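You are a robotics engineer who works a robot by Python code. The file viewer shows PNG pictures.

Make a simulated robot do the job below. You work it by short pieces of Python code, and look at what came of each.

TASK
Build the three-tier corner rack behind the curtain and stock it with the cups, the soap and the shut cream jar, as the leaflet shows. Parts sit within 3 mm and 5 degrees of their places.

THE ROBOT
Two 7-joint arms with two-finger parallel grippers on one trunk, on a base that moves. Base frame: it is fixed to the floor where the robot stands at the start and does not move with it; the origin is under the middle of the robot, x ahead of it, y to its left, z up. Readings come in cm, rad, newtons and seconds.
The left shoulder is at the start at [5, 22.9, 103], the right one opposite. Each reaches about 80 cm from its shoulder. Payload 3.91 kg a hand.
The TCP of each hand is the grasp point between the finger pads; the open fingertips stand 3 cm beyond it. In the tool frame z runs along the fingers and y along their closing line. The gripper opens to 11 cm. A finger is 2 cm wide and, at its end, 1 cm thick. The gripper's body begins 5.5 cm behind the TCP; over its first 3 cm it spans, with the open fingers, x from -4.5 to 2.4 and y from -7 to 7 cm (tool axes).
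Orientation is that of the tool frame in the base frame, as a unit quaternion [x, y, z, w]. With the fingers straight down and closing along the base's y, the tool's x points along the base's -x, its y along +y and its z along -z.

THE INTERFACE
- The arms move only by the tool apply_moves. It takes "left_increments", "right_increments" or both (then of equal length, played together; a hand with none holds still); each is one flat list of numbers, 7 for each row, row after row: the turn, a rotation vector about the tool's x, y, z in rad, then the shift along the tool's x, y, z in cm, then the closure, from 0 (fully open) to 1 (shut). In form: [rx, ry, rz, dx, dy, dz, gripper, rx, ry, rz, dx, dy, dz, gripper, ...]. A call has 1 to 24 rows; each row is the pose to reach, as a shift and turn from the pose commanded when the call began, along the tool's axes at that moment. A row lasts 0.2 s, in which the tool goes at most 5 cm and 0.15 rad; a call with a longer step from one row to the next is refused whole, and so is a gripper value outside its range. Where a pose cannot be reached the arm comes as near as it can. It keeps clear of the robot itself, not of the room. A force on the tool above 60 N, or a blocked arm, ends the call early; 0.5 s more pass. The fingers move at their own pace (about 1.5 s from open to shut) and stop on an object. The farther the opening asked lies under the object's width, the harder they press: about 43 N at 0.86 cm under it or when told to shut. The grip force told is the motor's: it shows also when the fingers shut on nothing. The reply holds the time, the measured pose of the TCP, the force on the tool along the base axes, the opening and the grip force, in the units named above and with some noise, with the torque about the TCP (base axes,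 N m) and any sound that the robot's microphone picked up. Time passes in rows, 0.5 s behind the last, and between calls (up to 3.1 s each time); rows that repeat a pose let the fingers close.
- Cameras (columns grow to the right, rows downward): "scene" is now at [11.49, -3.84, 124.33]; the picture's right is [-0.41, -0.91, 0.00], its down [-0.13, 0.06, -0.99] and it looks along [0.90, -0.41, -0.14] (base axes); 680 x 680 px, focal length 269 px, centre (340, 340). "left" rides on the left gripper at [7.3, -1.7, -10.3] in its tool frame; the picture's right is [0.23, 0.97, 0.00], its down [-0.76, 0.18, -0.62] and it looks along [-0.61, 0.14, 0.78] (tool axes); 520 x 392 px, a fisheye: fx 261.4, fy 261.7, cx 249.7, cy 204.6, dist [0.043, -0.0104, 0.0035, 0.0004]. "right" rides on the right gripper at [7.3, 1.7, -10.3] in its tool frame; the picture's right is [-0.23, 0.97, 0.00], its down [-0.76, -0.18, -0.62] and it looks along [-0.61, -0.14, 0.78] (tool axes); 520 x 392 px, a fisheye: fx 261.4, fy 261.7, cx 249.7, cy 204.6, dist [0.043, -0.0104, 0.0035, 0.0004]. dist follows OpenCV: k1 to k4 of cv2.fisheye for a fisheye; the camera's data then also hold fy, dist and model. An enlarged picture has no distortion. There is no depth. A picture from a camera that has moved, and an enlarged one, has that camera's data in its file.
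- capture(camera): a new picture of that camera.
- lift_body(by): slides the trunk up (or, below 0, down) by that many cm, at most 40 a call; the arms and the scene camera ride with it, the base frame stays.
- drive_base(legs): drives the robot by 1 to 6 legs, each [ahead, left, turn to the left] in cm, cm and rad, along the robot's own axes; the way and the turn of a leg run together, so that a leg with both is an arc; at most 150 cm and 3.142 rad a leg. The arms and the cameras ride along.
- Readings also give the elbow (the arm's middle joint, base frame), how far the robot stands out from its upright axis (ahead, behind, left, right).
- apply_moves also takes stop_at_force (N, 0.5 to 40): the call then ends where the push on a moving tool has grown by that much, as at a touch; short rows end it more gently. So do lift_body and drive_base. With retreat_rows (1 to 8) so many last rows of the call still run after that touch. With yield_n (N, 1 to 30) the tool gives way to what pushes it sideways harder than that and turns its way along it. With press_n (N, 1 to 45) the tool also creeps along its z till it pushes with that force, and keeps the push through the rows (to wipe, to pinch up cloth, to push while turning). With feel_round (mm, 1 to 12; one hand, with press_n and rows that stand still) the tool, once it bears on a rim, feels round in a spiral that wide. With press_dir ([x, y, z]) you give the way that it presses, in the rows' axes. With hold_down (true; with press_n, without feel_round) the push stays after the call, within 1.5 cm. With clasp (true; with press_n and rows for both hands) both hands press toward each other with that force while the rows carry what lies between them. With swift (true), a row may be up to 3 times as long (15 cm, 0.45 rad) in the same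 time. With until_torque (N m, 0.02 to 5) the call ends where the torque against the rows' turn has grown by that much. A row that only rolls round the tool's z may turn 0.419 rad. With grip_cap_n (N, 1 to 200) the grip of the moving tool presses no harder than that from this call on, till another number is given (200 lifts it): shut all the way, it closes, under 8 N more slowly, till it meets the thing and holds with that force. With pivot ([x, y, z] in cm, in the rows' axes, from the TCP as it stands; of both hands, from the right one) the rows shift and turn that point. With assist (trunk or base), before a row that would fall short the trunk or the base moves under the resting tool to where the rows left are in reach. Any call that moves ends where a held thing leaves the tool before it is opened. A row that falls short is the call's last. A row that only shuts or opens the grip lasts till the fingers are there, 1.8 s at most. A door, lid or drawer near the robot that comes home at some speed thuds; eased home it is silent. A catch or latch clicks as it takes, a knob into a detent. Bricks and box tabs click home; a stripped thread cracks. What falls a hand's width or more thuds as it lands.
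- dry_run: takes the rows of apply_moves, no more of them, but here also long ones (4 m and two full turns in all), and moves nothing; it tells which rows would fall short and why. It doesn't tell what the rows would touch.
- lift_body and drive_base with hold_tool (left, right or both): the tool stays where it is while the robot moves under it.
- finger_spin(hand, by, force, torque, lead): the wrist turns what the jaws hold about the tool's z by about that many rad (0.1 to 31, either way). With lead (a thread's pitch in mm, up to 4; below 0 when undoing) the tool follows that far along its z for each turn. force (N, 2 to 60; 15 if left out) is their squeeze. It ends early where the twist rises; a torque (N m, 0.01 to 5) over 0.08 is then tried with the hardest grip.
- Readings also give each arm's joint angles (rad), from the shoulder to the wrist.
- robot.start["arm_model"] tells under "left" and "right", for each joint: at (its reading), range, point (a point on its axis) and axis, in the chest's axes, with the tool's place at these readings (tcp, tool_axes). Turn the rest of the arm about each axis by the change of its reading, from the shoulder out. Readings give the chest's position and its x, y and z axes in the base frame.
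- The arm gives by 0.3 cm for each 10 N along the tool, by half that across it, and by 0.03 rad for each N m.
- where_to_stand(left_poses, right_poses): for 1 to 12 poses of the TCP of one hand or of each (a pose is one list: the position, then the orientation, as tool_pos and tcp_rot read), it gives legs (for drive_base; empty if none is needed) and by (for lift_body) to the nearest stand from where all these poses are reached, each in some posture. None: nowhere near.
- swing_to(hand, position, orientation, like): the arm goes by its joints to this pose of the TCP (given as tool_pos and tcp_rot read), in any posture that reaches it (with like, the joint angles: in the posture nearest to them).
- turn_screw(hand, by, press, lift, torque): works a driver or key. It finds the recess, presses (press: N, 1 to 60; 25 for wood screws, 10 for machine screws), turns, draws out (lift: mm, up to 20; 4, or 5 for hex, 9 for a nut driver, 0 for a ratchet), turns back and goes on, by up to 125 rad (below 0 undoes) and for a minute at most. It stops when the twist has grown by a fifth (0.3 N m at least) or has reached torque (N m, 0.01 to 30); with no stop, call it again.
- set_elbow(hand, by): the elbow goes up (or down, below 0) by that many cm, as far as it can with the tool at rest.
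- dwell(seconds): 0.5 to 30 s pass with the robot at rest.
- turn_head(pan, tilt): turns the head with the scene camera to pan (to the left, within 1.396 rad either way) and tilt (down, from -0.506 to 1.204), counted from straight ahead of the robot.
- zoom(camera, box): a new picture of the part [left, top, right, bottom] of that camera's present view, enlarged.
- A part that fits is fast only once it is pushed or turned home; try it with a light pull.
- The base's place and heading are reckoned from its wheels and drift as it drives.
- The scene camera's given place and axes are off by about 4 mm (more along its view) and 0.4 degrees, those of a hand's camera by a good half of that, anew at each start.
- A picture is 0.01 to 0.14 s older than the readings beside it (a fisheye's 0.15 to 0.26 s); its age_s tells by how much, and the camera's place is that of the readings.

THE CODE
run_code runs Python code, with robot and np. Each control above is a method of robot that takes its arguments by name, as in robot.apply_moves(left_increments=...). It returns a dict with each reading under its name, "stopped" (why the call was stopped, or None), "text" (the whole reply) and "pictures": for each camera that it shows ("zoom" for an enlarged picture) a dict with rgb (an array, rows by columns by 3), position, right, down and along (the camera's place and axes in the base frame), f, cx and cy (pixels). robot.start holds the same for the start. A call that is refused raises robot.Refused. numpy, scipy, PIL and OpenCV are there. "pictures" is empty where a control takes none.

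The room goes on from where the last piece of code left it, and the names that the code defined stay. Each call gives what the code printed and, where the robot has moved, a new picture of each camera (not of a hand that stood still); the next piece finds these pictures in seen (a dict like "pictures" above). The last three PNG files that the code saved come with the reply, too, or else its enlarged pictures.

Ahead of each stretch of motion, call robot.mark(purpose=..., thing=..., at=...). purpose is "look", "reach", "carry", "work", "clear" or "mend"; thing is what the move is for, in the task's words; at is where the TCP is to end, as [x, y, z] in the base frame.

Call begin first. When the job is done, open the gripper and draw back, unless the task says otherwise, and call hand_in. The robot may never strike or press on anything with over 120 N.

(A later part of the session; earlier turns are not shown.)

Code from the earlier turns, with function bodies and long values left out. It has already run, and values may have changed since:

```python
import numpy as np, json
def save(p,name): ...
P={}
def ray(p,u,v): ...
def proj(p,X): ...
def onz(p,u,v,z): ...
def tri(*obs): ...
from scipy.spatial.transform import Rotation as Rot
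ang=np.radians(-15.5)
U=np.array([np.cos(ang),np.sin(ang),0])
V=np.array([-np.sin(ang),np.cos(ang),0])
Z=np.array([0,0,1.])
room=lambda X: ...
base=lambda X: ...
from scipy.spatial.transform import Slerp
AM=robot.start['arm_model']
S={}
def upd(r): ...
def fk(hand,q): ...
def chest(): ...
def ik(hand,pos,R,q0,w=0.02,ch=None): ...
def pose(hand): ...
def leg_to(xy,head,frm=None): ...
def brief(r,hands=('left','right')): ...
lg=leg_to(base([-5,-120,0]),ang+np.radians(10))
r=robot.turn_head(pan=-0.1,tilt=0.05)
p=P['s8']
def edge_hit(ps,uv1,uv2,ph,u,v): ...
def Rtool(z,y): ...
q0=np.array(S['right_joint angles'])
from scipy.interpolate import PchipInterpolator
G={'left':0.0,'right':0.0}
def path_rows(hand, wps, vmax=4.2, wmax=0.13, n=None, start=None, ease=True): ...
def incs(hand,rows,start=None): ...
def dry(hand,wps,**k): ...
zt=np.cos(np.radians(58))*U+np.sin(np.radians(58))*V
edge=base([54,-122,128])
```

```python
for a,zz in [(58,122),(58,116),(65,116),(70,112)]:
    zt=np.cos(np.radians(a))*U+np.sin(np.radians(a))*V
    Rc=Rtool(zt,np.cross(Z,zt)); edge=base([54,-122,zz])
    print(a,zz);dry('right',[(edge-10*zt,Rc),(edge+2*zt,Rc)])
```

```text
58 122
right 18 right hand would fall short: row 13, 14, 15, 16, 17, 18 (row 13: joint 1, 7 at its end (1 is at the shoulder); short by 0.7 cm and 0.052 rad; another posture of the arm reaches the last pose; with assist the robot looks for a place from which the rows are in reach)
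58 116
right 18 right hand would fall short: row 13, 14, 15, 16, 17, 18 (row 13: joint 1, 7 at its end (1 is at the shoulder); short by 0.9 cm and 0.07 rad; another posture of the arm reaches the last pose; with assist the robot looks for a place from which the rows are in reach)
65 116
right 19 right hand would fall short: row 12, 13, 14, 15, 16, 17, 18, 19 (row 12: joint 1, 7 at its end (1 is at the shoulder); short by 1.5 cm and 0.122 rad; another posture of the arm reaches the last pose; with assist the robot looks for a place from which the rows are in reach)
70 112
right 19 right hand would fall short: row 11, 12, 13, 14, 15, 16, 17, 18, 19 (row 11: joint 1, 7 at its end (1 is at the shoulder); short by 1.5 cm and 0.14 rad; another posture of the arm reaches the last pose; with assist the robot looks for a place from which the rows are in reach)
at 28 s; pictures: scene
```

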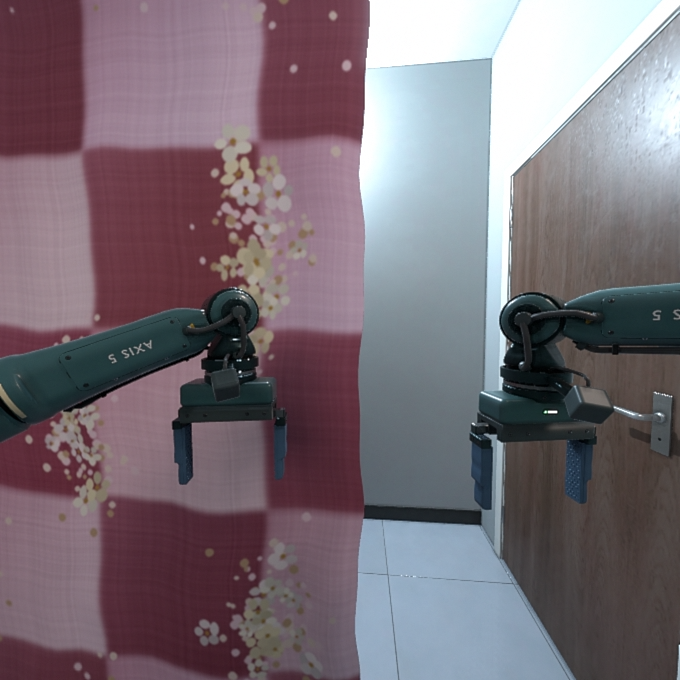

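```python
def ik_all(hand,pos,R,n=30,ch=None,seed=0):
    rg=np.array(AM[hand]['range']); rs=np.random.RandomState(seed); out=[]
    for i in range(n):
        q0=rs.uniform(rg[:,0],rg[:,1]); q,e=ik(hand,pos,R,q0,w=0.003,ch=ch)
        if e<0.1: out.append(q)
    return out
def margin(hand,q):
    rg=np.array(AM[hand]['range']); return np.min(np.minimum(q-rg[:,0],rg[:,1]-q))
zt=np.cos(np.radians(62))*U+np.sin(np.radians(62))*V
edge=base([54,-122,125]); c,C=chest()
for sg in (1,-1):
    Rc=Rtool(zt,sg*np.cross(Z,zt))
    for q in sorted(ik_all('right',edge-10*zt,Rc,n=24),key=lambda q:q[0]):
        pts=fk('right',q)[2]
        dev=max(np.linalg.norm(fk('right',q0+(q-q0)*t)[0]-((1-t)*fk('right',q0)[0]+t*fk('right',q)[0])) for t in np.linspace(0,1,11))
        print(sg,q,'m',round(margin('right',q),2),'elbow',room(C@pts[3]+c),'dev',round(dev,1))
```

```text
1 [-0.65  2.16  1.03  1.65 -0.07  0.4   2.18] m 0.4 elbow [  17.89 -166.07  117.43] dev 7.0
1 [-0.26  2.51  0.32  1.65  1.06  0.63  1.36] m 0.06 elbow [  13.02 -159.88  127.14] dev 9.0
1 [-0.25  2.53  0.29  1.65 -2.04 -0.65 -1.8 ] m 0.04 elbow [  12.81 -159.32  127.6 ] dev 12.8
1 [ 1.26  0.33  0.    1.65  1.27 -1.41 -0.17] m 0.59 elbow [  31.79 -149.03   96.22] dev 37.0
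1 [ 1.27  0.29  0.04  1.65  1.23 -1.45 -0.18] m 0.55 elbow [  31.96 -147.86   96.13] dev 37.7
1 [ 1.27  0.25  0.09  1.65  1.19 -1.5  -0.2 ] m 0.51 elbow [  32.12 -146.51   96.11] dev 38.5
1 [ 1.3   0.6  -0.27  1.65  1.5  -1.15 -0.12] m 0.86 elbow [  29.92 -156.21   98.15] dev 33.1
1 [ 1.32 -0.    0.32  1.65  0.95 -1.73 -0.33] m 0.28 elbow [  32.22 -139.26   97.29] dev 43.3
1 [ 1.4   0.78 -0.52  1.65  1.68 -0.95 -0.12] m 0.86 elbow [  27.85 -160.62  100.96] dev 30.9
1 [ 1.51 -0.33  0.72  1.65  0.51 -1.99 -0.63] m 0.02 elbow [  30.07 -130.19  102.76] dev 52.4
1 [ 2.12  1.04 -1.6   1.65 -0.69  0.48  2.64] m 0.36 elbow [  20.81 -166.52  112.22] dev 22.0
1 [ 2.17  1.04 -1.66  1.65 -0.63  0.47  2.6 ] m 0.4 elbow [  20.46 -166.55  112.83] dev 21.8
1 [ 2.64 -0.38  2.33  1.65  2.17  1.71  1.41] m 0.02 elbow [  15.51 -131.02  128.17] dev 70.4
1 [ 2.64 -0.38  2.33  1.65  2.17  1.71  1.41] m 0.02 elbow [  15.51 -131.02  128.17] dev 70.4
1 [ 2.76  0.82 -2.55  1.65  0.64  0.47  1.63] m 0.02 elbow [  15.01 -163.61  122.93] dev 17.4
-1 [-0.47  2.24  0.76  1.65  0.36  0.42 -1.31] m 0.32 elbow [  16.18 -164.9   120.65] dev 7.2
-1 [-0.44  2.27  0.71  1.65  0.45  0.43 -1.37] m 0.3 elbow [  15.83 -164.57  121.32] dev 7.4
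-1 [-0.4   2.3   0.64  1.65  0.56  0.45 -1.46] m 0.27 elbow [  15.35 -164.03  122.27] dev 7.6
-1 [-0.24  2.55  0.27  1.65 -2.02 -0.67  1.33] m 0.02 elbow [  12.69 -158.97  127.88] dev 12.8
-1 [-0.24  2.55  0.27  1.65 -2.02 -0.67  1.33] m 0.02 elbow [  12.69 -158.97  127.88] dev 12.8
-1 [ 1.28  0.18  0.15  1.65 -2.01  1.56 -0.23] m 0.44 elbow [  32.28 -144.53   96.21] dev 25.8
-1 [ 1.37  0.73 -0.45  1.65 -1.51  0.99 -0.12] m 0.86 elbow [  28.38 -159.67  100.2 ] dev 22.8
-1 [ 1.39 -0.16  0.5   1.65  0.76 -1.87  2.69] m 0.14 elbow [  31.53 -134.59   99.38] dev 47.3
-1 [ 1.45  0.83 -0.62  1.65 -1.39  0.88 -0.13] m 0.86 elbow [  27.05 -161.88  102.14] dev 22.6
-1 [ 1.47 -0.28  0.65  1.65 -2.56  1.96 -0.57] m 0.05 elbow [  30.55 -131.32  101.72] dev 30.8
-1 [ 1.5   0.87 -0.71  1.65 -1.33  0.82 -0.15] m 0.86 elbow [  26.33 -162.84  103.22] dev 22.5
-1 [ 1.51  0.88 -0.71  1.65 -1.33  0.82 -0.15] m 0.86 elbow [  26.29 -162.89  103.28] dev 22.5
-1 [ 1.53  0.9  -0.76  1.65  1.84 -0.79  2.98] m 0.02 elbow [  25.94 -163.31  103.8 ] dev 29.8
-1 [ 1.81  1.01 -1.18  1.65 -1.02  0.61 -0.29] m 0.86 elbow [  23.17 -165.68  108.22] dev 22.5
-1 [ 1.84  1.01 -1.22  1.65 -0.99  0.59 -0.3 ] m 0.86 elbow [  22.93 -165.81  108.62] dev 22.4
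-1 [ 2.52  0.97 -2.15  1.65 -0.02  0.4  -1.  ] m 0.42 elbow [  17.69 -165.97  117.8 ] dev 19.8
-1 [ 2.64 -0.38  2.33  1.65 -0.97 -1.71  1.41] m 0.02 elbow [  15.51 -131.02  128.17] dev 84.3
-1 [ 2.64 -0.38  2.33  1.65  2.17  1.71 -1.73] m 0.02 elbow [  15.5  -131.02  128.17] dev 70.4
-1 [ 2.76  0.82 -2.55  1.65  0.64  0.47 -1.51] m 0.02 elbow [  15.01 -163.61  122.93] dev 17.4
at 28 s; pictures: none, as the robot has not moved
```

```python
Rc=Rtool(zt,-np.cross(Z,zt))
qn,e=ik('right',edge-10*zt,Rc,np.array([1.45,0.83,-0.62,1.65,-1.39,0.88,-0.13]));print(qn,e)
for t in np.linspace(0,1,11):
    p,R,pts=fk('right',q0+(qn-q0)*t); print(round(t,1),room(C@p+c),'wrist',room(C@pts[5]+c),'elbow',room(C@pts[3]+c))
```

```text
[ 1.45  0.83 -0.62  1.65 -1.39  0.88 -0.13] 1.3353377532664014e-07
0.0 [  38.31 -142.07  106.9 ] wrist [  38.3  -142.06  125.9 ] elbow [  15.12 -161.2   125.05]
0.1 [  39.65 -147.74  109.55] wrist [  36.4  -150.13  128.12] elbow [  11.12 -165.59  123.  ]
0.2 [  40.46 -152.7   110.99] wrist [  34.23 -157.27  128.35] elbow [   8.07 -169.19  119.53]
0.3 [  41.32 -156.41  111.32] wrist [  32.58 -162.97  126.87] elbow [   6.37 -171.85  115.1 ]
0.4 [  42.66 -158.41  111.  ] wrist [  32.   -166.79  124.31] elbow [   6.25 -173.45  110.27]
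0.5 [  44.65 -158.4   110.67] wrist [  32.71 -168.47  121.49] elbow [   7.73 -173.94  105.67]
0.6 [  47.1  -156.27  111.04] wrist [  34.55 -167.93  119.28] elbow [  10.61 -173.34  101.9 ]
0.7 [  49.48 -152.12  112.63] wrist [  37.   -165.25  118.35] elbow [  14.53 -171.7    99.43]
0.8 [  51.11 -146.21  115.67] wrist [  39.31 -160.71  119.08] elbow [  18.97 -169.14   98.61]
0.9 [  51.25 -138.96  119.98] wrist [  40.68 -154.67  121.44] elbow [  23.33 -165.82   99.55]
1.0 [  49.31 -130.83  125.  ] wrist [  40.39 -147.61  125.  ] elbow [  27.02 -161.91  102.17]
at 28 s; pictures: none, as the robot has not moved
```

```python
quat=lambda R:[float(x) for x in Rot.from_matrix(R).as_quat()]
robot.mark(purpose="reach", thing="curtain", at=list(edge+2*zt))
r=robot.swing_to(hand='right',position=[float(x) for x in edge-10*zt],orientation=quat(Rc),like=[float(x) for x in qn]); brief(r,['right'])
```

```text
t 32.6 stopped: None | base [-38.95, -115.53, -0.11] chest z 102.98
  right pos [12.66, -139.29, 125.06] room [  49.42 -130.84  125.06] q [0.65, 0.28, 0.649, -0.28] F [0.0, 1.0, 0.0] T [-0.01, 0.0, -0.04] w 11.0 gf 0.1 
     j [-0.248, 2.525, 0.293, 1.644, -2.053, -0.651, 1.351] elbow [  12.74 -159.29  127.14]
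at 33 s; pictures: scene, right
```

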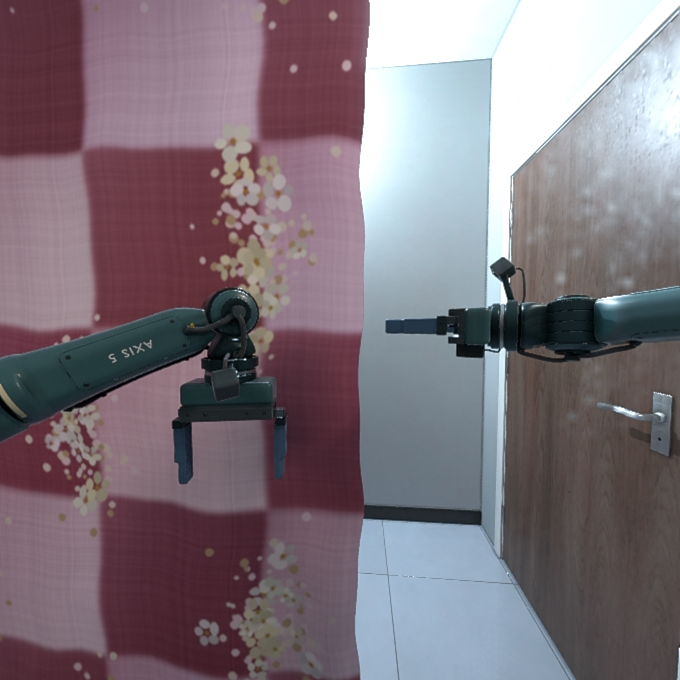

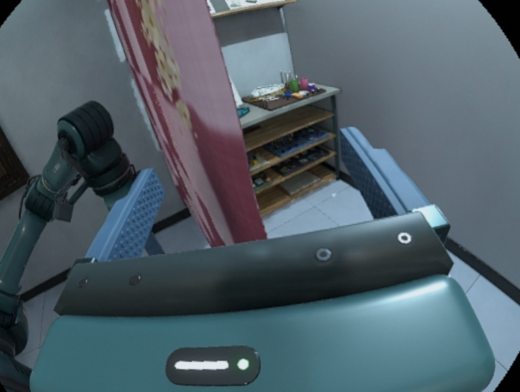

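```python
P['r9']=seen['right'];P['s9']=seen['scene']
z=robot.zoom(camera='right',box=[190,0,370,230])['pictures']['zoom']; save(z,'z1.png');P['z9']=z
z=robot.zoom(camera='right',box=[230,50,330,130])['pictures']['zoom']; save(z,'z2.png')
p=P['r9']
for uv in [(337,180),(262,217),(350,182),(440,232),(510,297),(165,222),(30,303)]:
    print(uv,room(onz(p,*uv,0)))
for uv in [(247,160),(232,90),(264,235),(210,10)]:
    print('edge',room(edge_hit(P['s9'],(365,330),(365,505),p,*uv)))
```

```text
(337, 180) [172.69  -0.13   0.  ]
(262, 217) [98.96  4.57  0.  ]
(350, 182) [178.53 -10.2    0.  ]
(440, 232) [183.7  -95.73   0.  ]
(510, 297) [ 173.37 -158.91    0.  ]
(165, 222) [28.38 59.48  0.  ]
(30, 303) [-127.64   46.39    0.  ]
edge [  52.81 -122.16  121.89]
edge [  53.14 -122.14  127.94]
edge [  52.45 -122.19  113.01]
edge [  53.16 -122.11  134.07]
at 33 s; pictures: z1.png, z2.png
```

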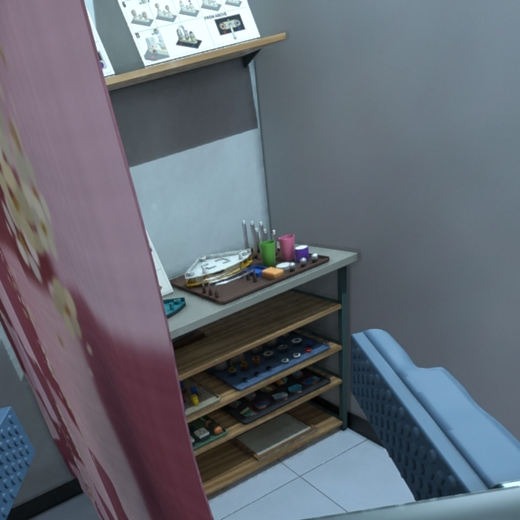

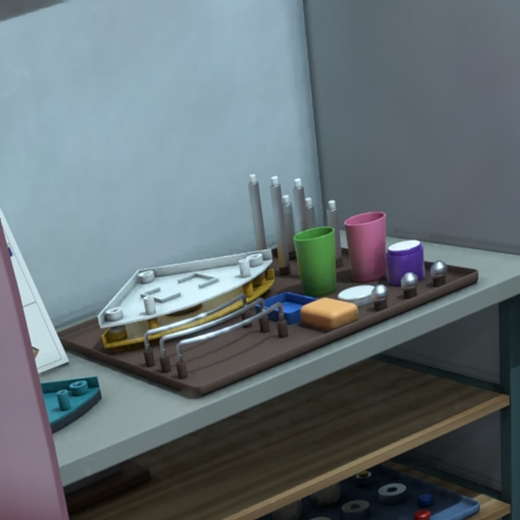

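```python
def run(hand,rows,show=True,**kw):
    out=None
    for i in range(0,len(rows),24):
        ch=rows[i:i+24]
        out=robot.apply_moves(**{hand+'_increments':incs(hand,ch)},**kw); upd(out)
        G[hand]=ch[-1][2]
        if out['stopped']: break
    if show: brief(out,[hand])
    return out
def mv(hand,wps,hold=0,vmax=4.2,wmax=0.13,n=None,show=True,**kw):
    rows=path_rows(hand,wps,vmax=vmax,wmax=wmax,n=n)
    rows+= [rows[-1]]*hold
    return run(hand,rows,show=show,**kw)
g=base([53.5,-119.8,125])
rows=path_rows('right',[(g,Rc,0.2)],vmax=3)
rows+=[(g,Rc,1.0)]
r=run('right',rows,grip_cap_n=25)
```

```text
t 37.9 stopped: None | base [-38.95, -115.53, -0.11] chest z 103.03
  right pos [19.5, -129.7, 124.99] room [  53.45 -119.77  124.99] q [0.65, 0.28, 0.649, -0.278] F [0.8, -1.1, 0.3] T [-0.02, -0.01, -0.01] w 0.23 gf 42.6 
     j [-0.651, 2.564, 0.852, 1.454, -2.433, -0.323, 1.595] elbow [  21.54 -156.    123.57]
  >> right joints allow a turn about the tool's z of: [1.396, -4.887]
at 38 s; pictures: scene, right
```

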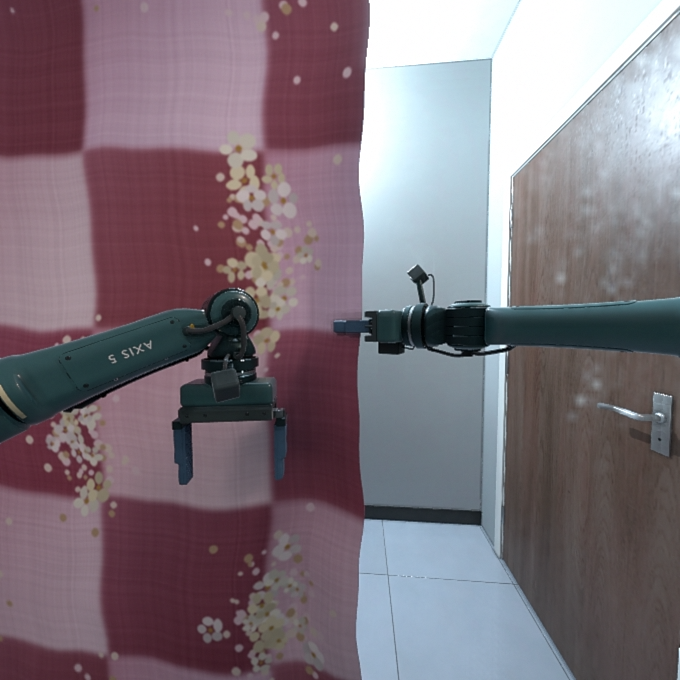

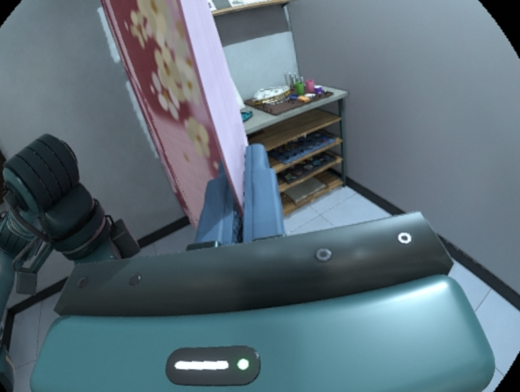

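```python
x,y,h=S['robot x, y, heading']
robot.mark(purpose="work", thing="curtain", at=list(base([54,-55,125])))
lg=leg_to(np.array([x,y,0])+32*V+0.3*U,h)
r=robot.drive_base(legs=[lg],stop_at_force=14); brief(r)
r=robot.turn_head(pan=0.0,tilt=-0.45); upd(r)
```

```text
t 43.5 stopped: stopped in leg 1: the force on the tool changed by as much as was asked; the commanded pose now lies on the row's line, as far along as the tool got | base [-32.91, -95.95, -0.112] chest z 103.08
  left pos [15.72, -91.76, 107.75] room [ 39.67 -84.22 107.75] q [0.056, 0.998, 0.0, 0.0] F [0.7, 1.4, 0.8] T [-0.03, 0.03, 0.0] w 10.98 gf 0.1 
     j [1.967, 0.368, -1.4, 1.307, -1.272, 1.958, -2.11] elbow [ 20.37 -64.09 114.87]
  right pos [24.83, -110.81, 126.69] room [  53.54 -100.14  126.69] q [0.636, 0.268, 0.667, -0.281] F [-0.5, -1.5, 6.3] T [0.17, -0.09, -0.02] w 0.24 gf 25.9 
     j [-0.66, 2.536, 0.895, 1.454, -2.409, -0.302, 1.56] elbow [  22.27 -136.22  123.07]
  >> stopped in leg 1: the force on the tool changed by as much as was asked; the commanded pose now lies on the row's line, as far along as the tool got
at 45 s; pictures: scene, right, left
```

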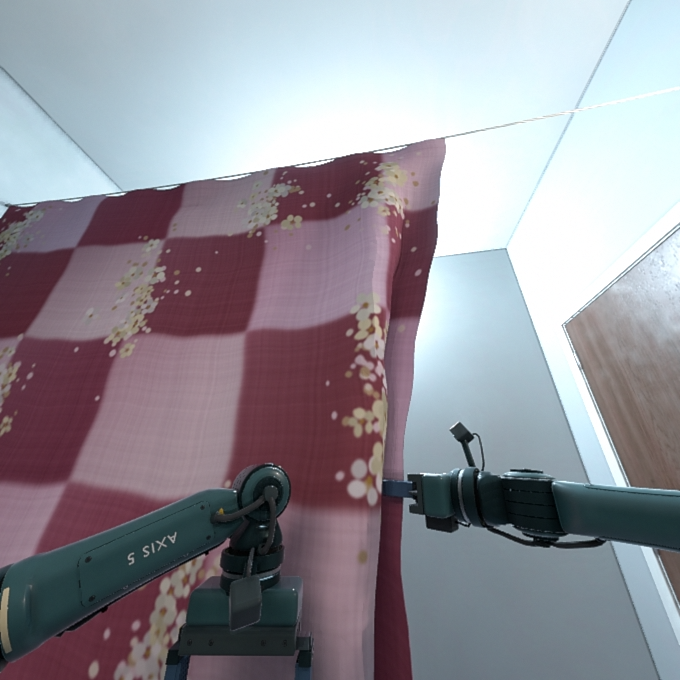

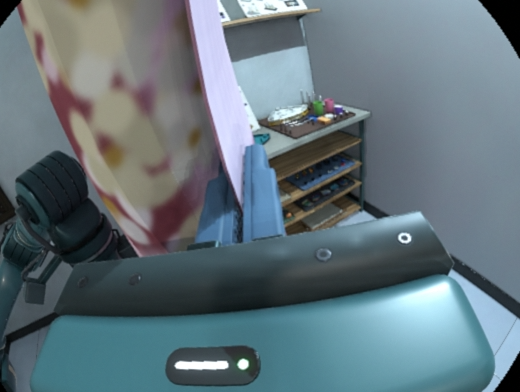

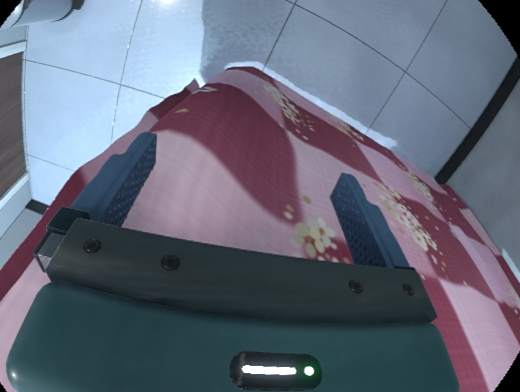

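```python
P['s10']=seen['scene']
def onu(p,u,v,uu):
    o,d=ray(p,u,v);o=room(o);d=room(d); return o+d*(uu-o[0])/d[0]
print(onu(P['s10'],445,138,54), onu(P['s3'],457,233,54), onu(P['s10'],680,88,54),onu(P['s10'],8,205,54))
z=robot.zoom(camera='scene',box=[300,90,500,290])['pictures']['zoom']; save(z,'z1.png')
```

```text
[  54.   -123.19  218.23] [  54.   -124.23  219.96] [  54.   -185.18  222.82] [ 54.    40.12 222.8 ]
at 47 s; pictures: z1.png
```

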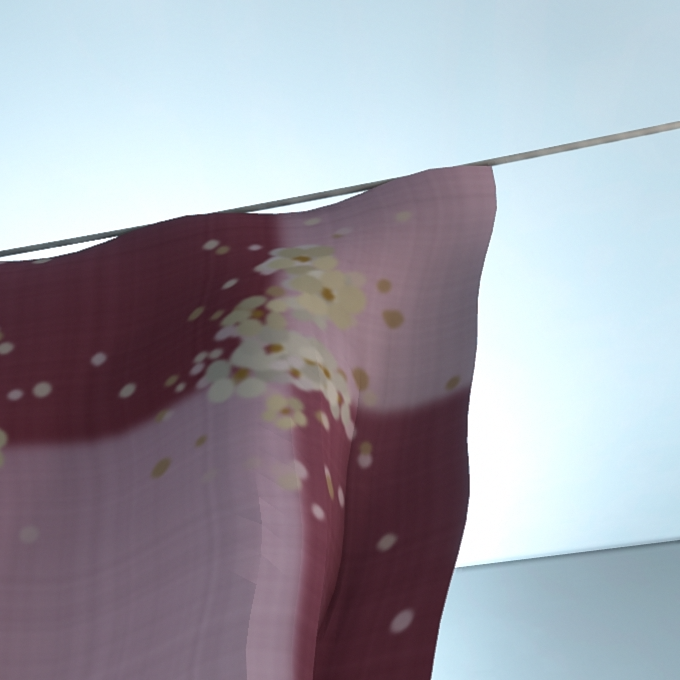

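```python
def rob2base(x,y,z):
    bx,by,h=S['robot x, y, heading']; c,s=np.cos(h),np.sin(h); return np.array([bx+c*x-s*y,by+s*x+c*y,z])
def base2rob(p):
    bx,by,h=S['robot x, y, heading']; c,s=np.cos(h),np.sin(h); d=np.array(p)-[bx,by,0]; return np.array([c*d[0]+s*d[1],-s*d[0]+c*d[1],d[2]])
def both(wl,wr,vmax=4.2,wmax=0.13,dryrun=False,hold=0,show=True,**kw):
    n=max(len(path_rows('left',wl,vmax,wmax)),len(path_rows('right',wr,vmax,wmax)))
    L=path_rows('left',wl,vmax,wmax,n=n);Rr=path_rows('right',wr,vmax,wmax,n=n)
    L+=[L[-1]]*hold;Rr+=[Rr[-1]]*hold
    if dryrun:
        idx=np.linspace(0,len(L)-1,min(24,len(L))).astype(int)
        r=robot.dry_run(left_increments=incs('left',[L[i] for i in idx]),right_increments=incs('right',[Rr[i] for i in idx]));print(n,r['text']);return r
    for i in range(0,len(L),24):
        r=robot.apply_moves(left_increments=incs('left',L[i:i+24]),right_increments=incs('right',Rr[i:i+24]),**kw);upd(r)
        G['left']=L[i:i+24][-1][2];G['right']=Rr[i:i+24][-1][2]
        if r['stopped']:break
    if show: brief(r)
    return r
print('pedal',room(onz(P['r8'],201,52,2)),room(onz(P['l8'],122,5,2)))
robot.mark(purpose="work", thing="curtain", at=list(base([44,-98,146])))
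r=robot.lift_body(by=20); brief(r,['right'])
pl,Rl=pose('left');pr,Rr_=pose('right')
both([(rob2base(33,17,pl[2]-6),Rl)],[(rob2base(48,-6,pr[2]+1),Rr_)],dryrun=True)
```

```text
pedal [  39.77 -162.41    2.  ] [  39.74 -162.13    2.  ]
t 50.0 stopped: None | base [-32.91, -95.95, -0.112] chest z 122.95
  right pos [24.92, -110.71, 146.18] room [  53.6  -100.02  146.18] q [0.64, 0.271, 0.663, -0.28] F [0.6, 0.5, -2.4] T [-0.1, 0.1, 0.0] w 0.24 gf 26.2 
     j [-0.654, 2.543, 0.88, 1.454, -2.416, -0.309, 1.571] elbow [  21.68 -136.06  143.3 ]
6 every row is in reach
at 50 s; pictures: scene, right, left
```

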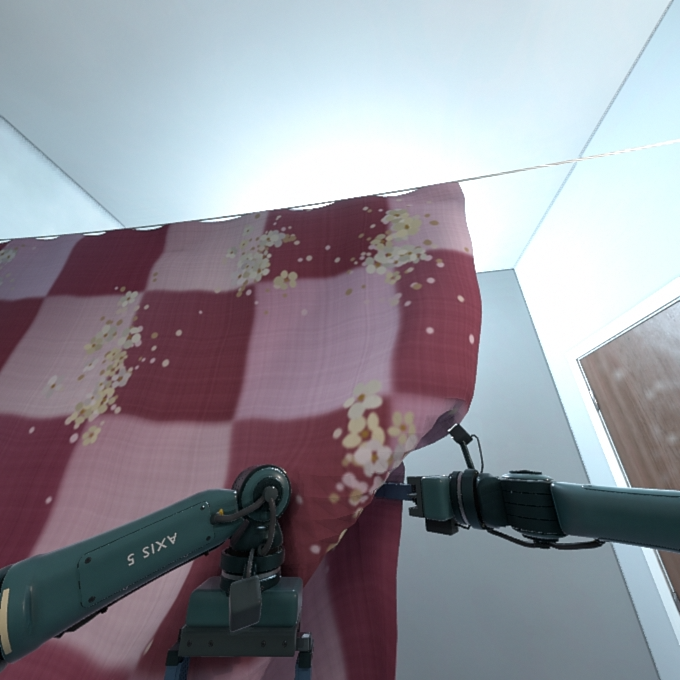

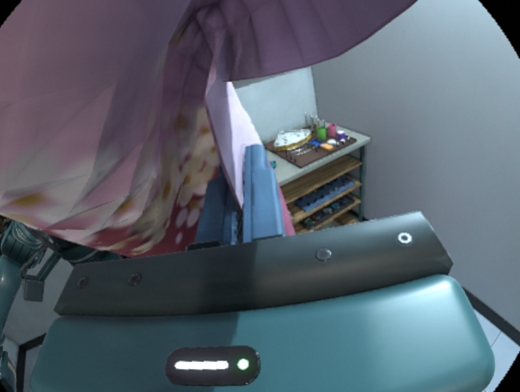

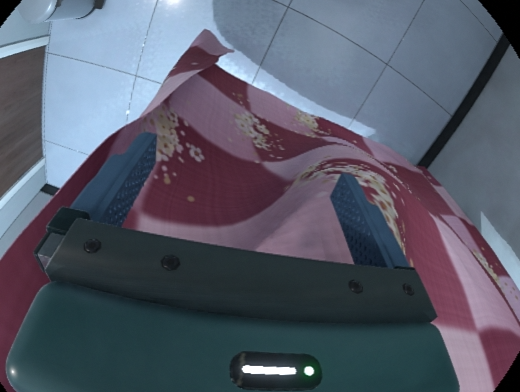

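```python
r=both([(rob2base(32,17,pl[2]-8),Rl)],[(rob2base(49,-5,pr[2]+1),Rr_)])
print(S['stands out'])
```

```text
t 55.1 stopped: None | base [-32.91, -95.95, -0.112] chest z 122.98
  left pos [0.69, -82.54, 119.69] room [ 22.72 -79.35 119.69] q [0.055, 0.998, 0.0, 0.0] F [1.2, 0.5, -0.4] T [-0.01, 0.01, 0.02] w 10.98 gf 0.0 
     j [2.091, 0.873, -1.56, 2.182, -1.059, 1.707, -1.794] elbow [  9.87 -52.7  133.69]
  right pos [15.37, -106.4, 147.18] room [ 43.25 -98.42 147.18] q [0.64, 0.271, 0.662, -0.279] F [-0.7, 0.2, -2.5] T [-0.1, 0.09, -0.01] w 0.24 gf 26.0 
     j [-0.476, 2.419, 0.958, 1.836, -2.354, -0.04, 1.56] elbow [  17.44 -139.85  144.24]
  >> left joints allow a turn about the tool's z of: [1.222, -5.236]
  >> right joints allow a turn about the tool's z of: [2.094, -5.061]
[51.9, 29.5, 51.2, 49.4]
at 55 s; pictures: scene, right, left
```

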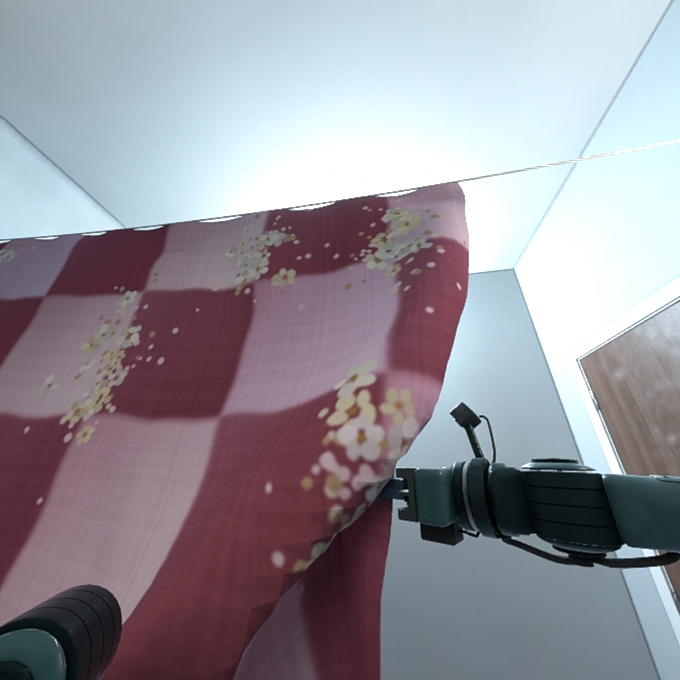

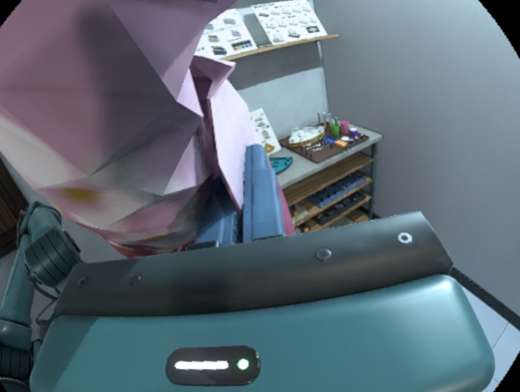

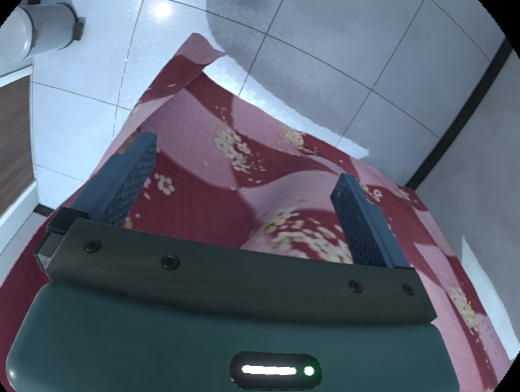

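```python
def legs_via(pts):
    cur=list(S['robot x, y, heading']);L=[]
    for u,v,hd in pts:
        xy=base([u,v,0]);h=ang+np.radians(hd);L.append(leg_to(xy,h,cur));cur=[xy[0],xy[1],h]
    return L
robot.mark(purpose="work", thing="curtain", at=list(base([56,-67,147])))
L=legs_via([(22,-113,58),(58,-115,99)]);print(L)
r=robot.drive_base(legs=L);brief(r)
r=robot.turn_head(pan=-0.5,tilt=0.35); upd(r)
```

```text
[[17.432411163275738, -26.084870358666162, 0.8537649320975902], [5.330399423327434, -36.44872958946291, 0.715584993317675]]
t 61.5 stopped: None | base [25.47, -126.99, 1.449] chest z 123.0
  left pos [12.53, -93.14, 119.79] room [ 36.96 -86.4  119.79] q [-0.663, 0.748, 0.0, 0.001] F [-0.3, 0.4, 0.3] T [-0.02, 0.02, -0.01] w 10.98 gf 0.1 
     j [2.091, 0.871, -1.56, 2.182, -1.059, 1.707, -1.794] elbow [ 10.03 -98.95 133.72]
  right pos [36.38, -78.76, 147.57] room [ 56.1  -66.17 147.57] q [-0.256, -0.642, -0.274, 0.669] F [-1.0, -4.4, 1.2] T [0.19, -0.07, 0.08] w 0.25 gf 26.1 
     j [-0.485, 2.41, 0.972, 1.84, -2.361, -0.037, 1.553] elbow [ 97.61 -91.72 144.01]
at 63 s; pictures: scene, right, left
```

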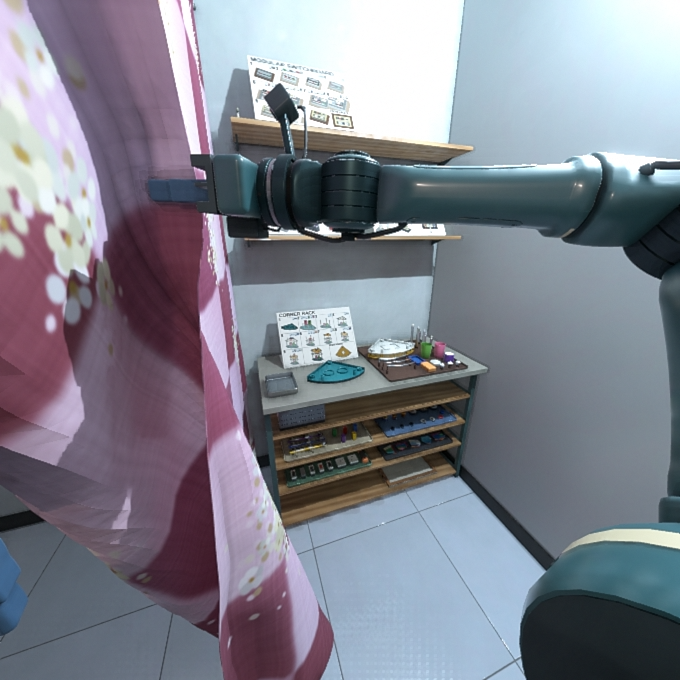

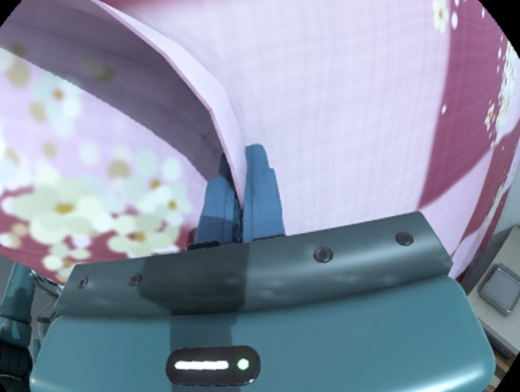

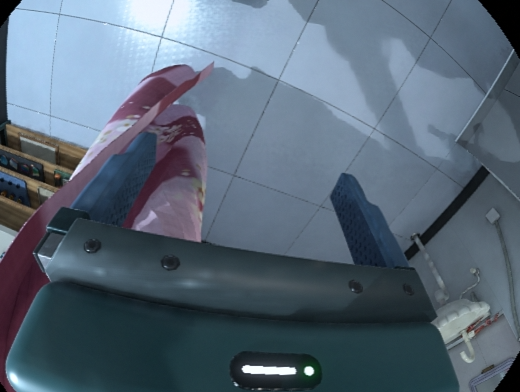

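```python
P['s11']=seen['scene'];p=P['s11']
print('leg feet',room(onz(p,458,476,0)),room(onz(p,283,531,0)),'wall',room(onz(p,470,490,0)),room(onz(p,540,568,0)))
for zz in (70,75,80): print(zz,[room(onz(p,*uv,zz)) for uv in [(264,409),(488,369),(258,357)]])
L=legs_via([(114,-100,148)]);print(L)
robot.mark(purpose="work", thing="curtain", at=list(base([75,-70,147])))
r=robot.drive_base(legs=L);brief(r)
```

```text
leg feet [178.14  -4.45   0.  ] [66.4  -1.41  0.  ] wall [177.43 -15.29   0.  ] [175.99 -59.14   0.  ]
70 [array([64.13,  7.3 , 70.  ]), array([195.09,   3.79,  70.  ]), array([65.74, 69.78, 70.  ])]
75 [array([63.93, -0.36, 75.  ]), array([185.84,  -3.63,  75.  ]), array([65.43, 57.8 , 75.  ])]
80 [array([63.73, -8.02, 80.  ]), array([176.59, -11.05,  80.  ]), array([65.12, 45.83, 80.  ])]
[[-17.979077849297536, -56.67740205741928, 0.8635612588924868]]
t 68.8 stopped: None | base [83.75, -126.76, 2.309] chest z 122.99
  left pos [50.0, -114.39, 119.71] room [ 78.75 -96.87 119.71] q [0.914, -0.405, 0.0, 0.0] F [-0.6, -0.3, 0.3] T [0.03, 0.0, 0.01] w 10.98 gf 0.1 
     j [2.091, 0.871, -1.56, 2.182, -1.059, 1.707, -1.794] elbow [  70.39 -125.52  133.88]
  right pos [54.9, -87.14, 147.55] room [ 76.19 -69.3  147.55] q [0.033, -0.693, 0.025, 0.72] F [-1.9, -1.9, 1.1] T [0.12, -0.22, -0.06] w 0.23 gf 25.7 
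     j [-0.469, 2.421, 0.958, 1.836, -2.356, -0.044, 1.557] elbow [122.7  -55.11 144.22]
at 69 s; pictures: scene, right, left
```

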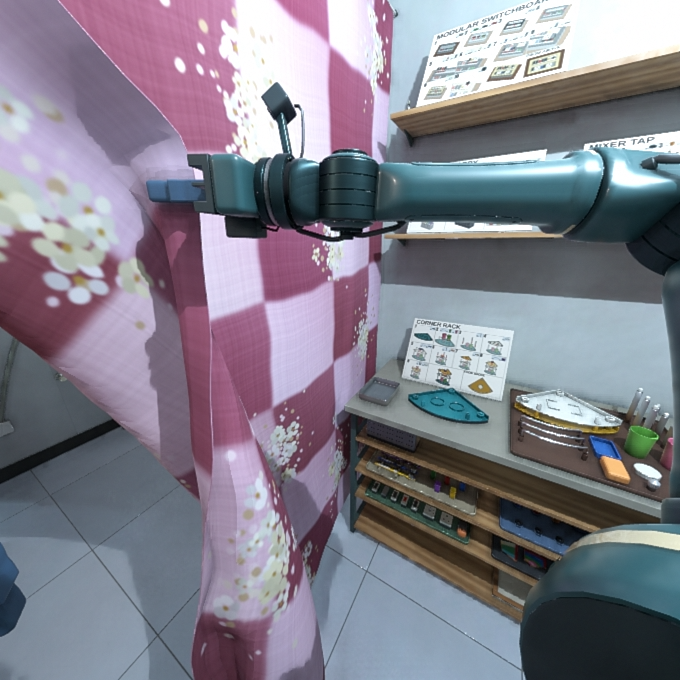

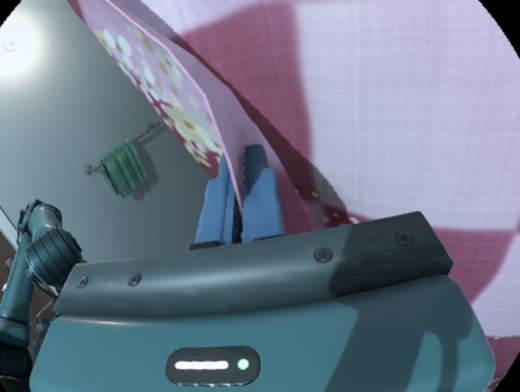

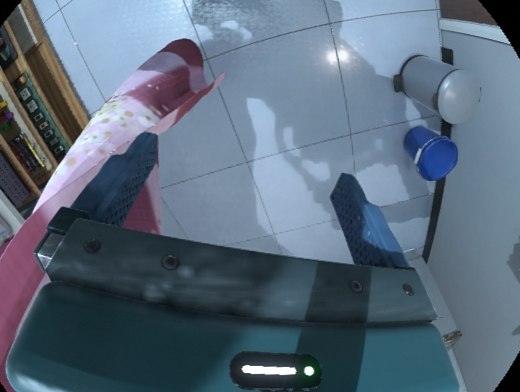

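```python
P['s12']=seen['scene']
pr,Rr_=pose('right')
ztc=np.cos(np.radians(195))*U+np.sin(np.radians(195))*V
Rn=Rtool(ztc,-np.cross(Z,ztc))
tg=base([59,-91,138])
d=dry('right',[(tg,Rn,1)])
if 'every row' in d['text']:
    robot.mark(purpose="carry", thing="curtain", at=list(tg))
    rows=path_rows('right',[(tg,Rn,1.0)],vmax=3.2)
    rows+=[(tg,Rn,0.0)]
    r=run('right',rows)
```

```text
right 9 right hand would fall short: row 4, 5, 6, 7, 8, 9 (row 4: joint 2 at its end (1 is at the shoulder); short by 3.9 cm and 0.017 rad; another posture of the arm reaches the last pose; with assist the robot looks for a place from which the rows are in reach)
at 70 s; pictures: scene
```

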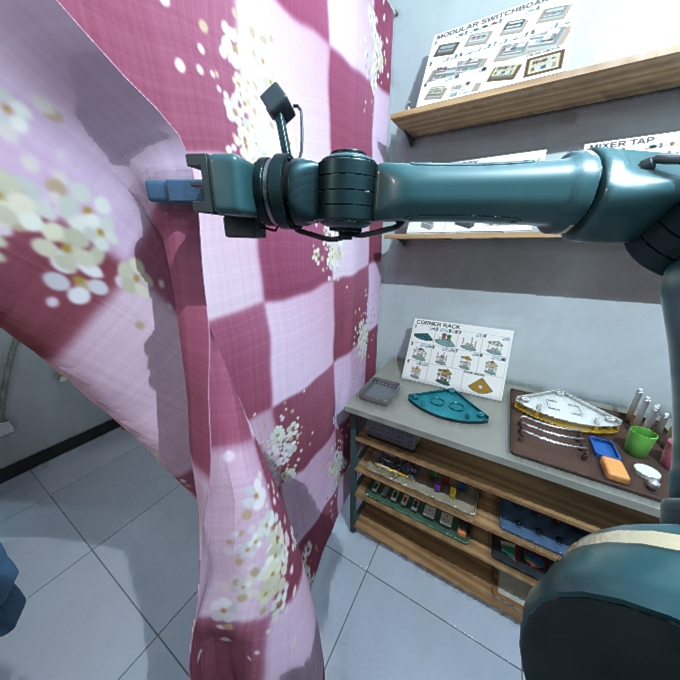

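```python
for (uu,vv,zz,a) in [(60,-84,139,200),(62,-82,140,200),(58,-80,140,195),(62,-86,138,215)]:
    ztc=np.cos(np.radians(a))*U+np.sin(np.radians(a))*V
    Rn=Rtool(ztc,-np.cross(Z,ztc)); tg=base([uu,vv,zz]); print(uu,vv,zz,a); dry('right',[(tg,Rn,1)])
```

```text
60 -84 139 200
right 8 right hand would fall short: row 4, 5, 6, 7, 8 (row 4: joint 2 at its end (1 is at the shoulder); short by 2.8 cm and 0.0 rad; another posture of the arm reaches the last pose; with assist the robot looks for a place from which the rows are in reach)
62 -82 140 200
right 7 right hand would fall short: row 4, 5, 6, 7 (row 4: joint 2 at its end (1 is at the shoulder); short by 3.1 cm and 0.0 rad; another posture of the arm reaches the last pose; with assist the robot looks for a place from which the rows are in reach)
58 -80 140 195
right 7 right hand would fall short: row 3, 4, 5, 6, 7 (row 3: joint 2 at its end (1 is at the shoulder); short by 0.8 cm and 0.0 rad; another posture of the arm reaches the last pose; with assist the robot looks for a place from which the rows are in reach)
62 -86 138 215
right 8 right hand would fall short: row 4, 5, 6, 7, 8 (row 4: joint 2 at its end (1 is at the shoulder); short by 1.9 cm and 0.017 rad; another posture of the arm reaches the last pose; with assist the robot looks for a place from which the rows are in reach)
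at 70 s; pictures: scene
```

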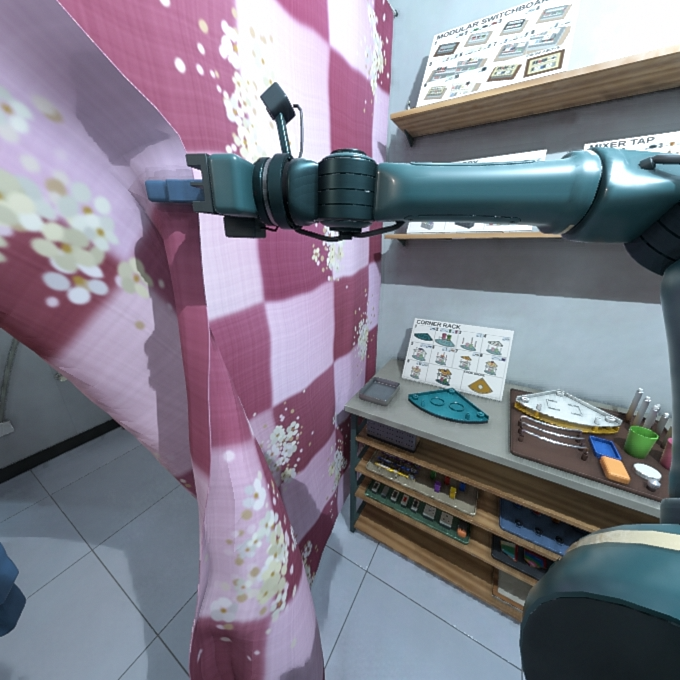

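```python
robot.mark(purpose="carry", thing="curtain", at=list(base([64,-93,147])))
L=legs_via([(113,-101,178)])
r=robot.drive_base(legs=L);upd(r)
pr,Rr_=pose('right')
robot.mark(purpose="clear", thing="curtain", at=list(pr-9*Rr_[:,2]))
rows=[(pr,Rr_,0.0)]+path_rows('right',[(pr-9*Rr_[:,2]-3*Z,Rr_,0.0)],vmax=3)
rows=[(a,b,0.0) for a,b,c in rows]
r=run('right',rows,grip_cap_n=200)
```

```text
t 74.9 stopped: None | base [82.05, -127.6, 2.836] chest z 123.13
  right pos [44.2, -102.94, 144.16] room [ 70.1  -87.38 144.16] q [0.212, -0.66, 0.212, 0.689] F [0.0, 0.5, 0.3] T [-0.01, -0.02, 0.0] w 10.98 gf 0.1 
     j [-0.192, 2.171, 0.682, 2.098, -2.365, -0.105, 1.508] elbow [104.65 -52.97 140.75]
  >> right joints allow a turn about the tool's z of: [1.92, -4.887]
at 75 s; pictures: scene, right, left
```

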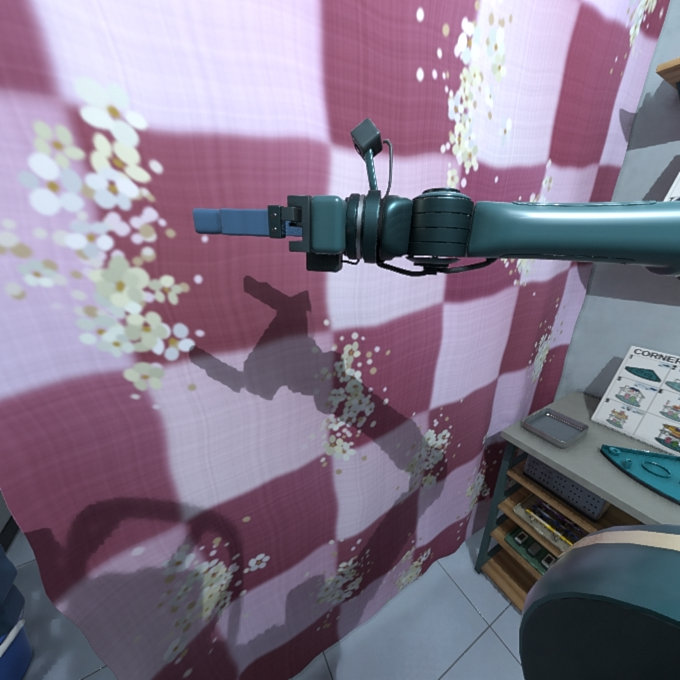

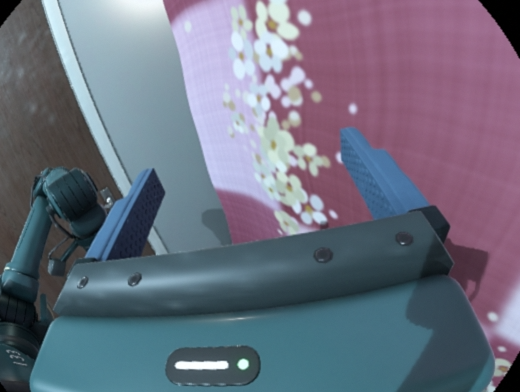

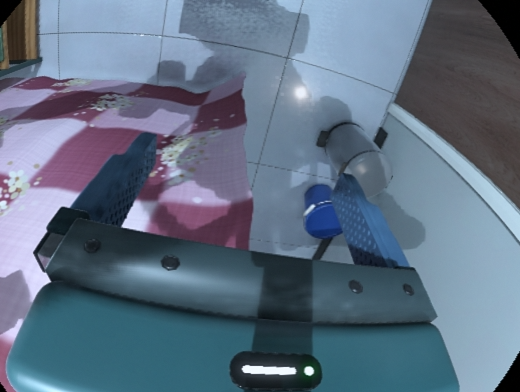

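```python
robot.mark(purpose="look", thing="leaflet", at=list(base([128,-40,144])))
L=legs_via([(114,-80,90)]);print(L)
r=robot.drive_base(legs=L);brief(r)
r=robot.turn_head(pan=0.0,tilt=0.5); upd(r)
print(S['stands out'])
```

```text
[[16.085698269134944, -16.81365274115187, -1.5357297072642244]]
t 79.2 stopped: None | base [88.3, -107.39, 1.272] chest z 123.07
  left pos [81.76, -72.1, 119.71] room [ 98.05 -47.63 119.71] q [-0.595, 0.804, 0.0, 0.0] F [0.1, -0.4, 0.4] T [0.0, 0.02, 0.0] w 10.98 gf 0.0 
     j [2.091, 0.871, -1.56, 2.182, -1.059, 1.707, -1.794] elbow [ 69.3  -55.17 133.79]
  right pos [112.8, -69.55, 144.21] room [127.28 -36.88 144.21] q [-0.314, -0.618, -0.335, 0.638] F [0.3, 0.7, 0.7] T [-0.01, -0.01, -0.04] w 10.98 gf 0.1 
     j [-0.187, 2.173, 0.679, 2.098, -2.365, -0.106, 1.511] elbow [162.24 -71.28 141.13]
  >> cut short: leg 1
[50.4, 29.5, 51.2, 55.1]
at 81 s; pictures: scene, right, left
```

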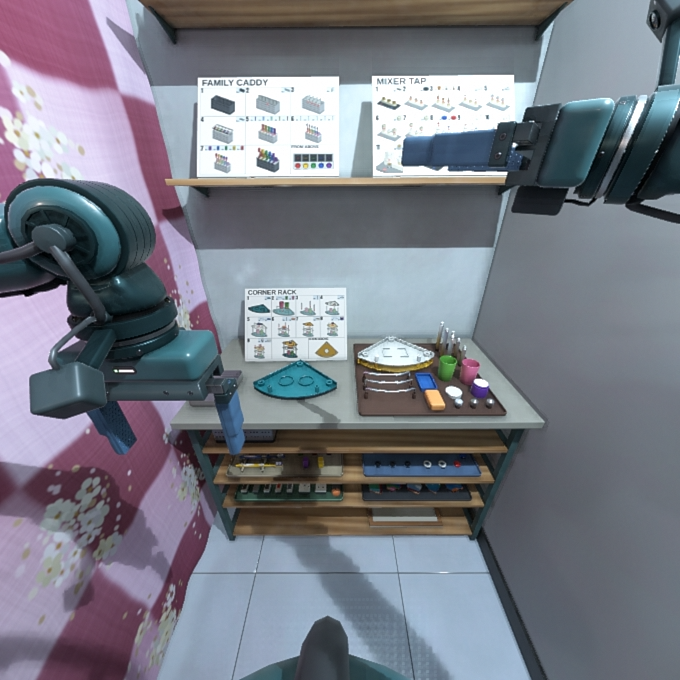

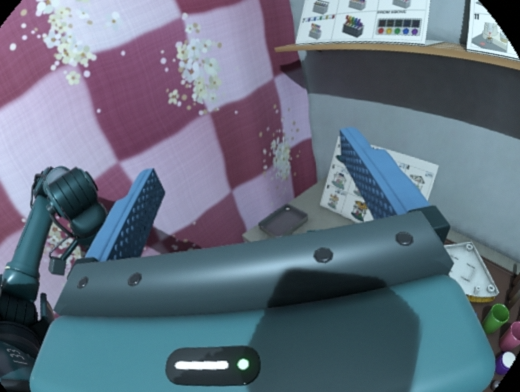

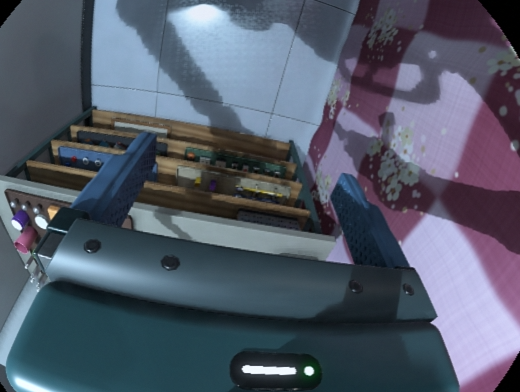

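```python
P['s13']=seen['scene']
def zm(cam,box,name=None):
    z=robot.zoom(camera=cam,box=[float(b) for b in box])['pictures']['zoom']
    if name: save(z,name)
    return z
P['z13a']=zm('scene',[240,270,353,383],'z1.png')
P['z13b']=zm('scene',[350,310,510,430],'z2.png')
P['z13c']=zm('scene',[240,330,353,443],'z3.png')
```

```text
at 81 s; pictures: z1.png, z2.png, z3.png
```

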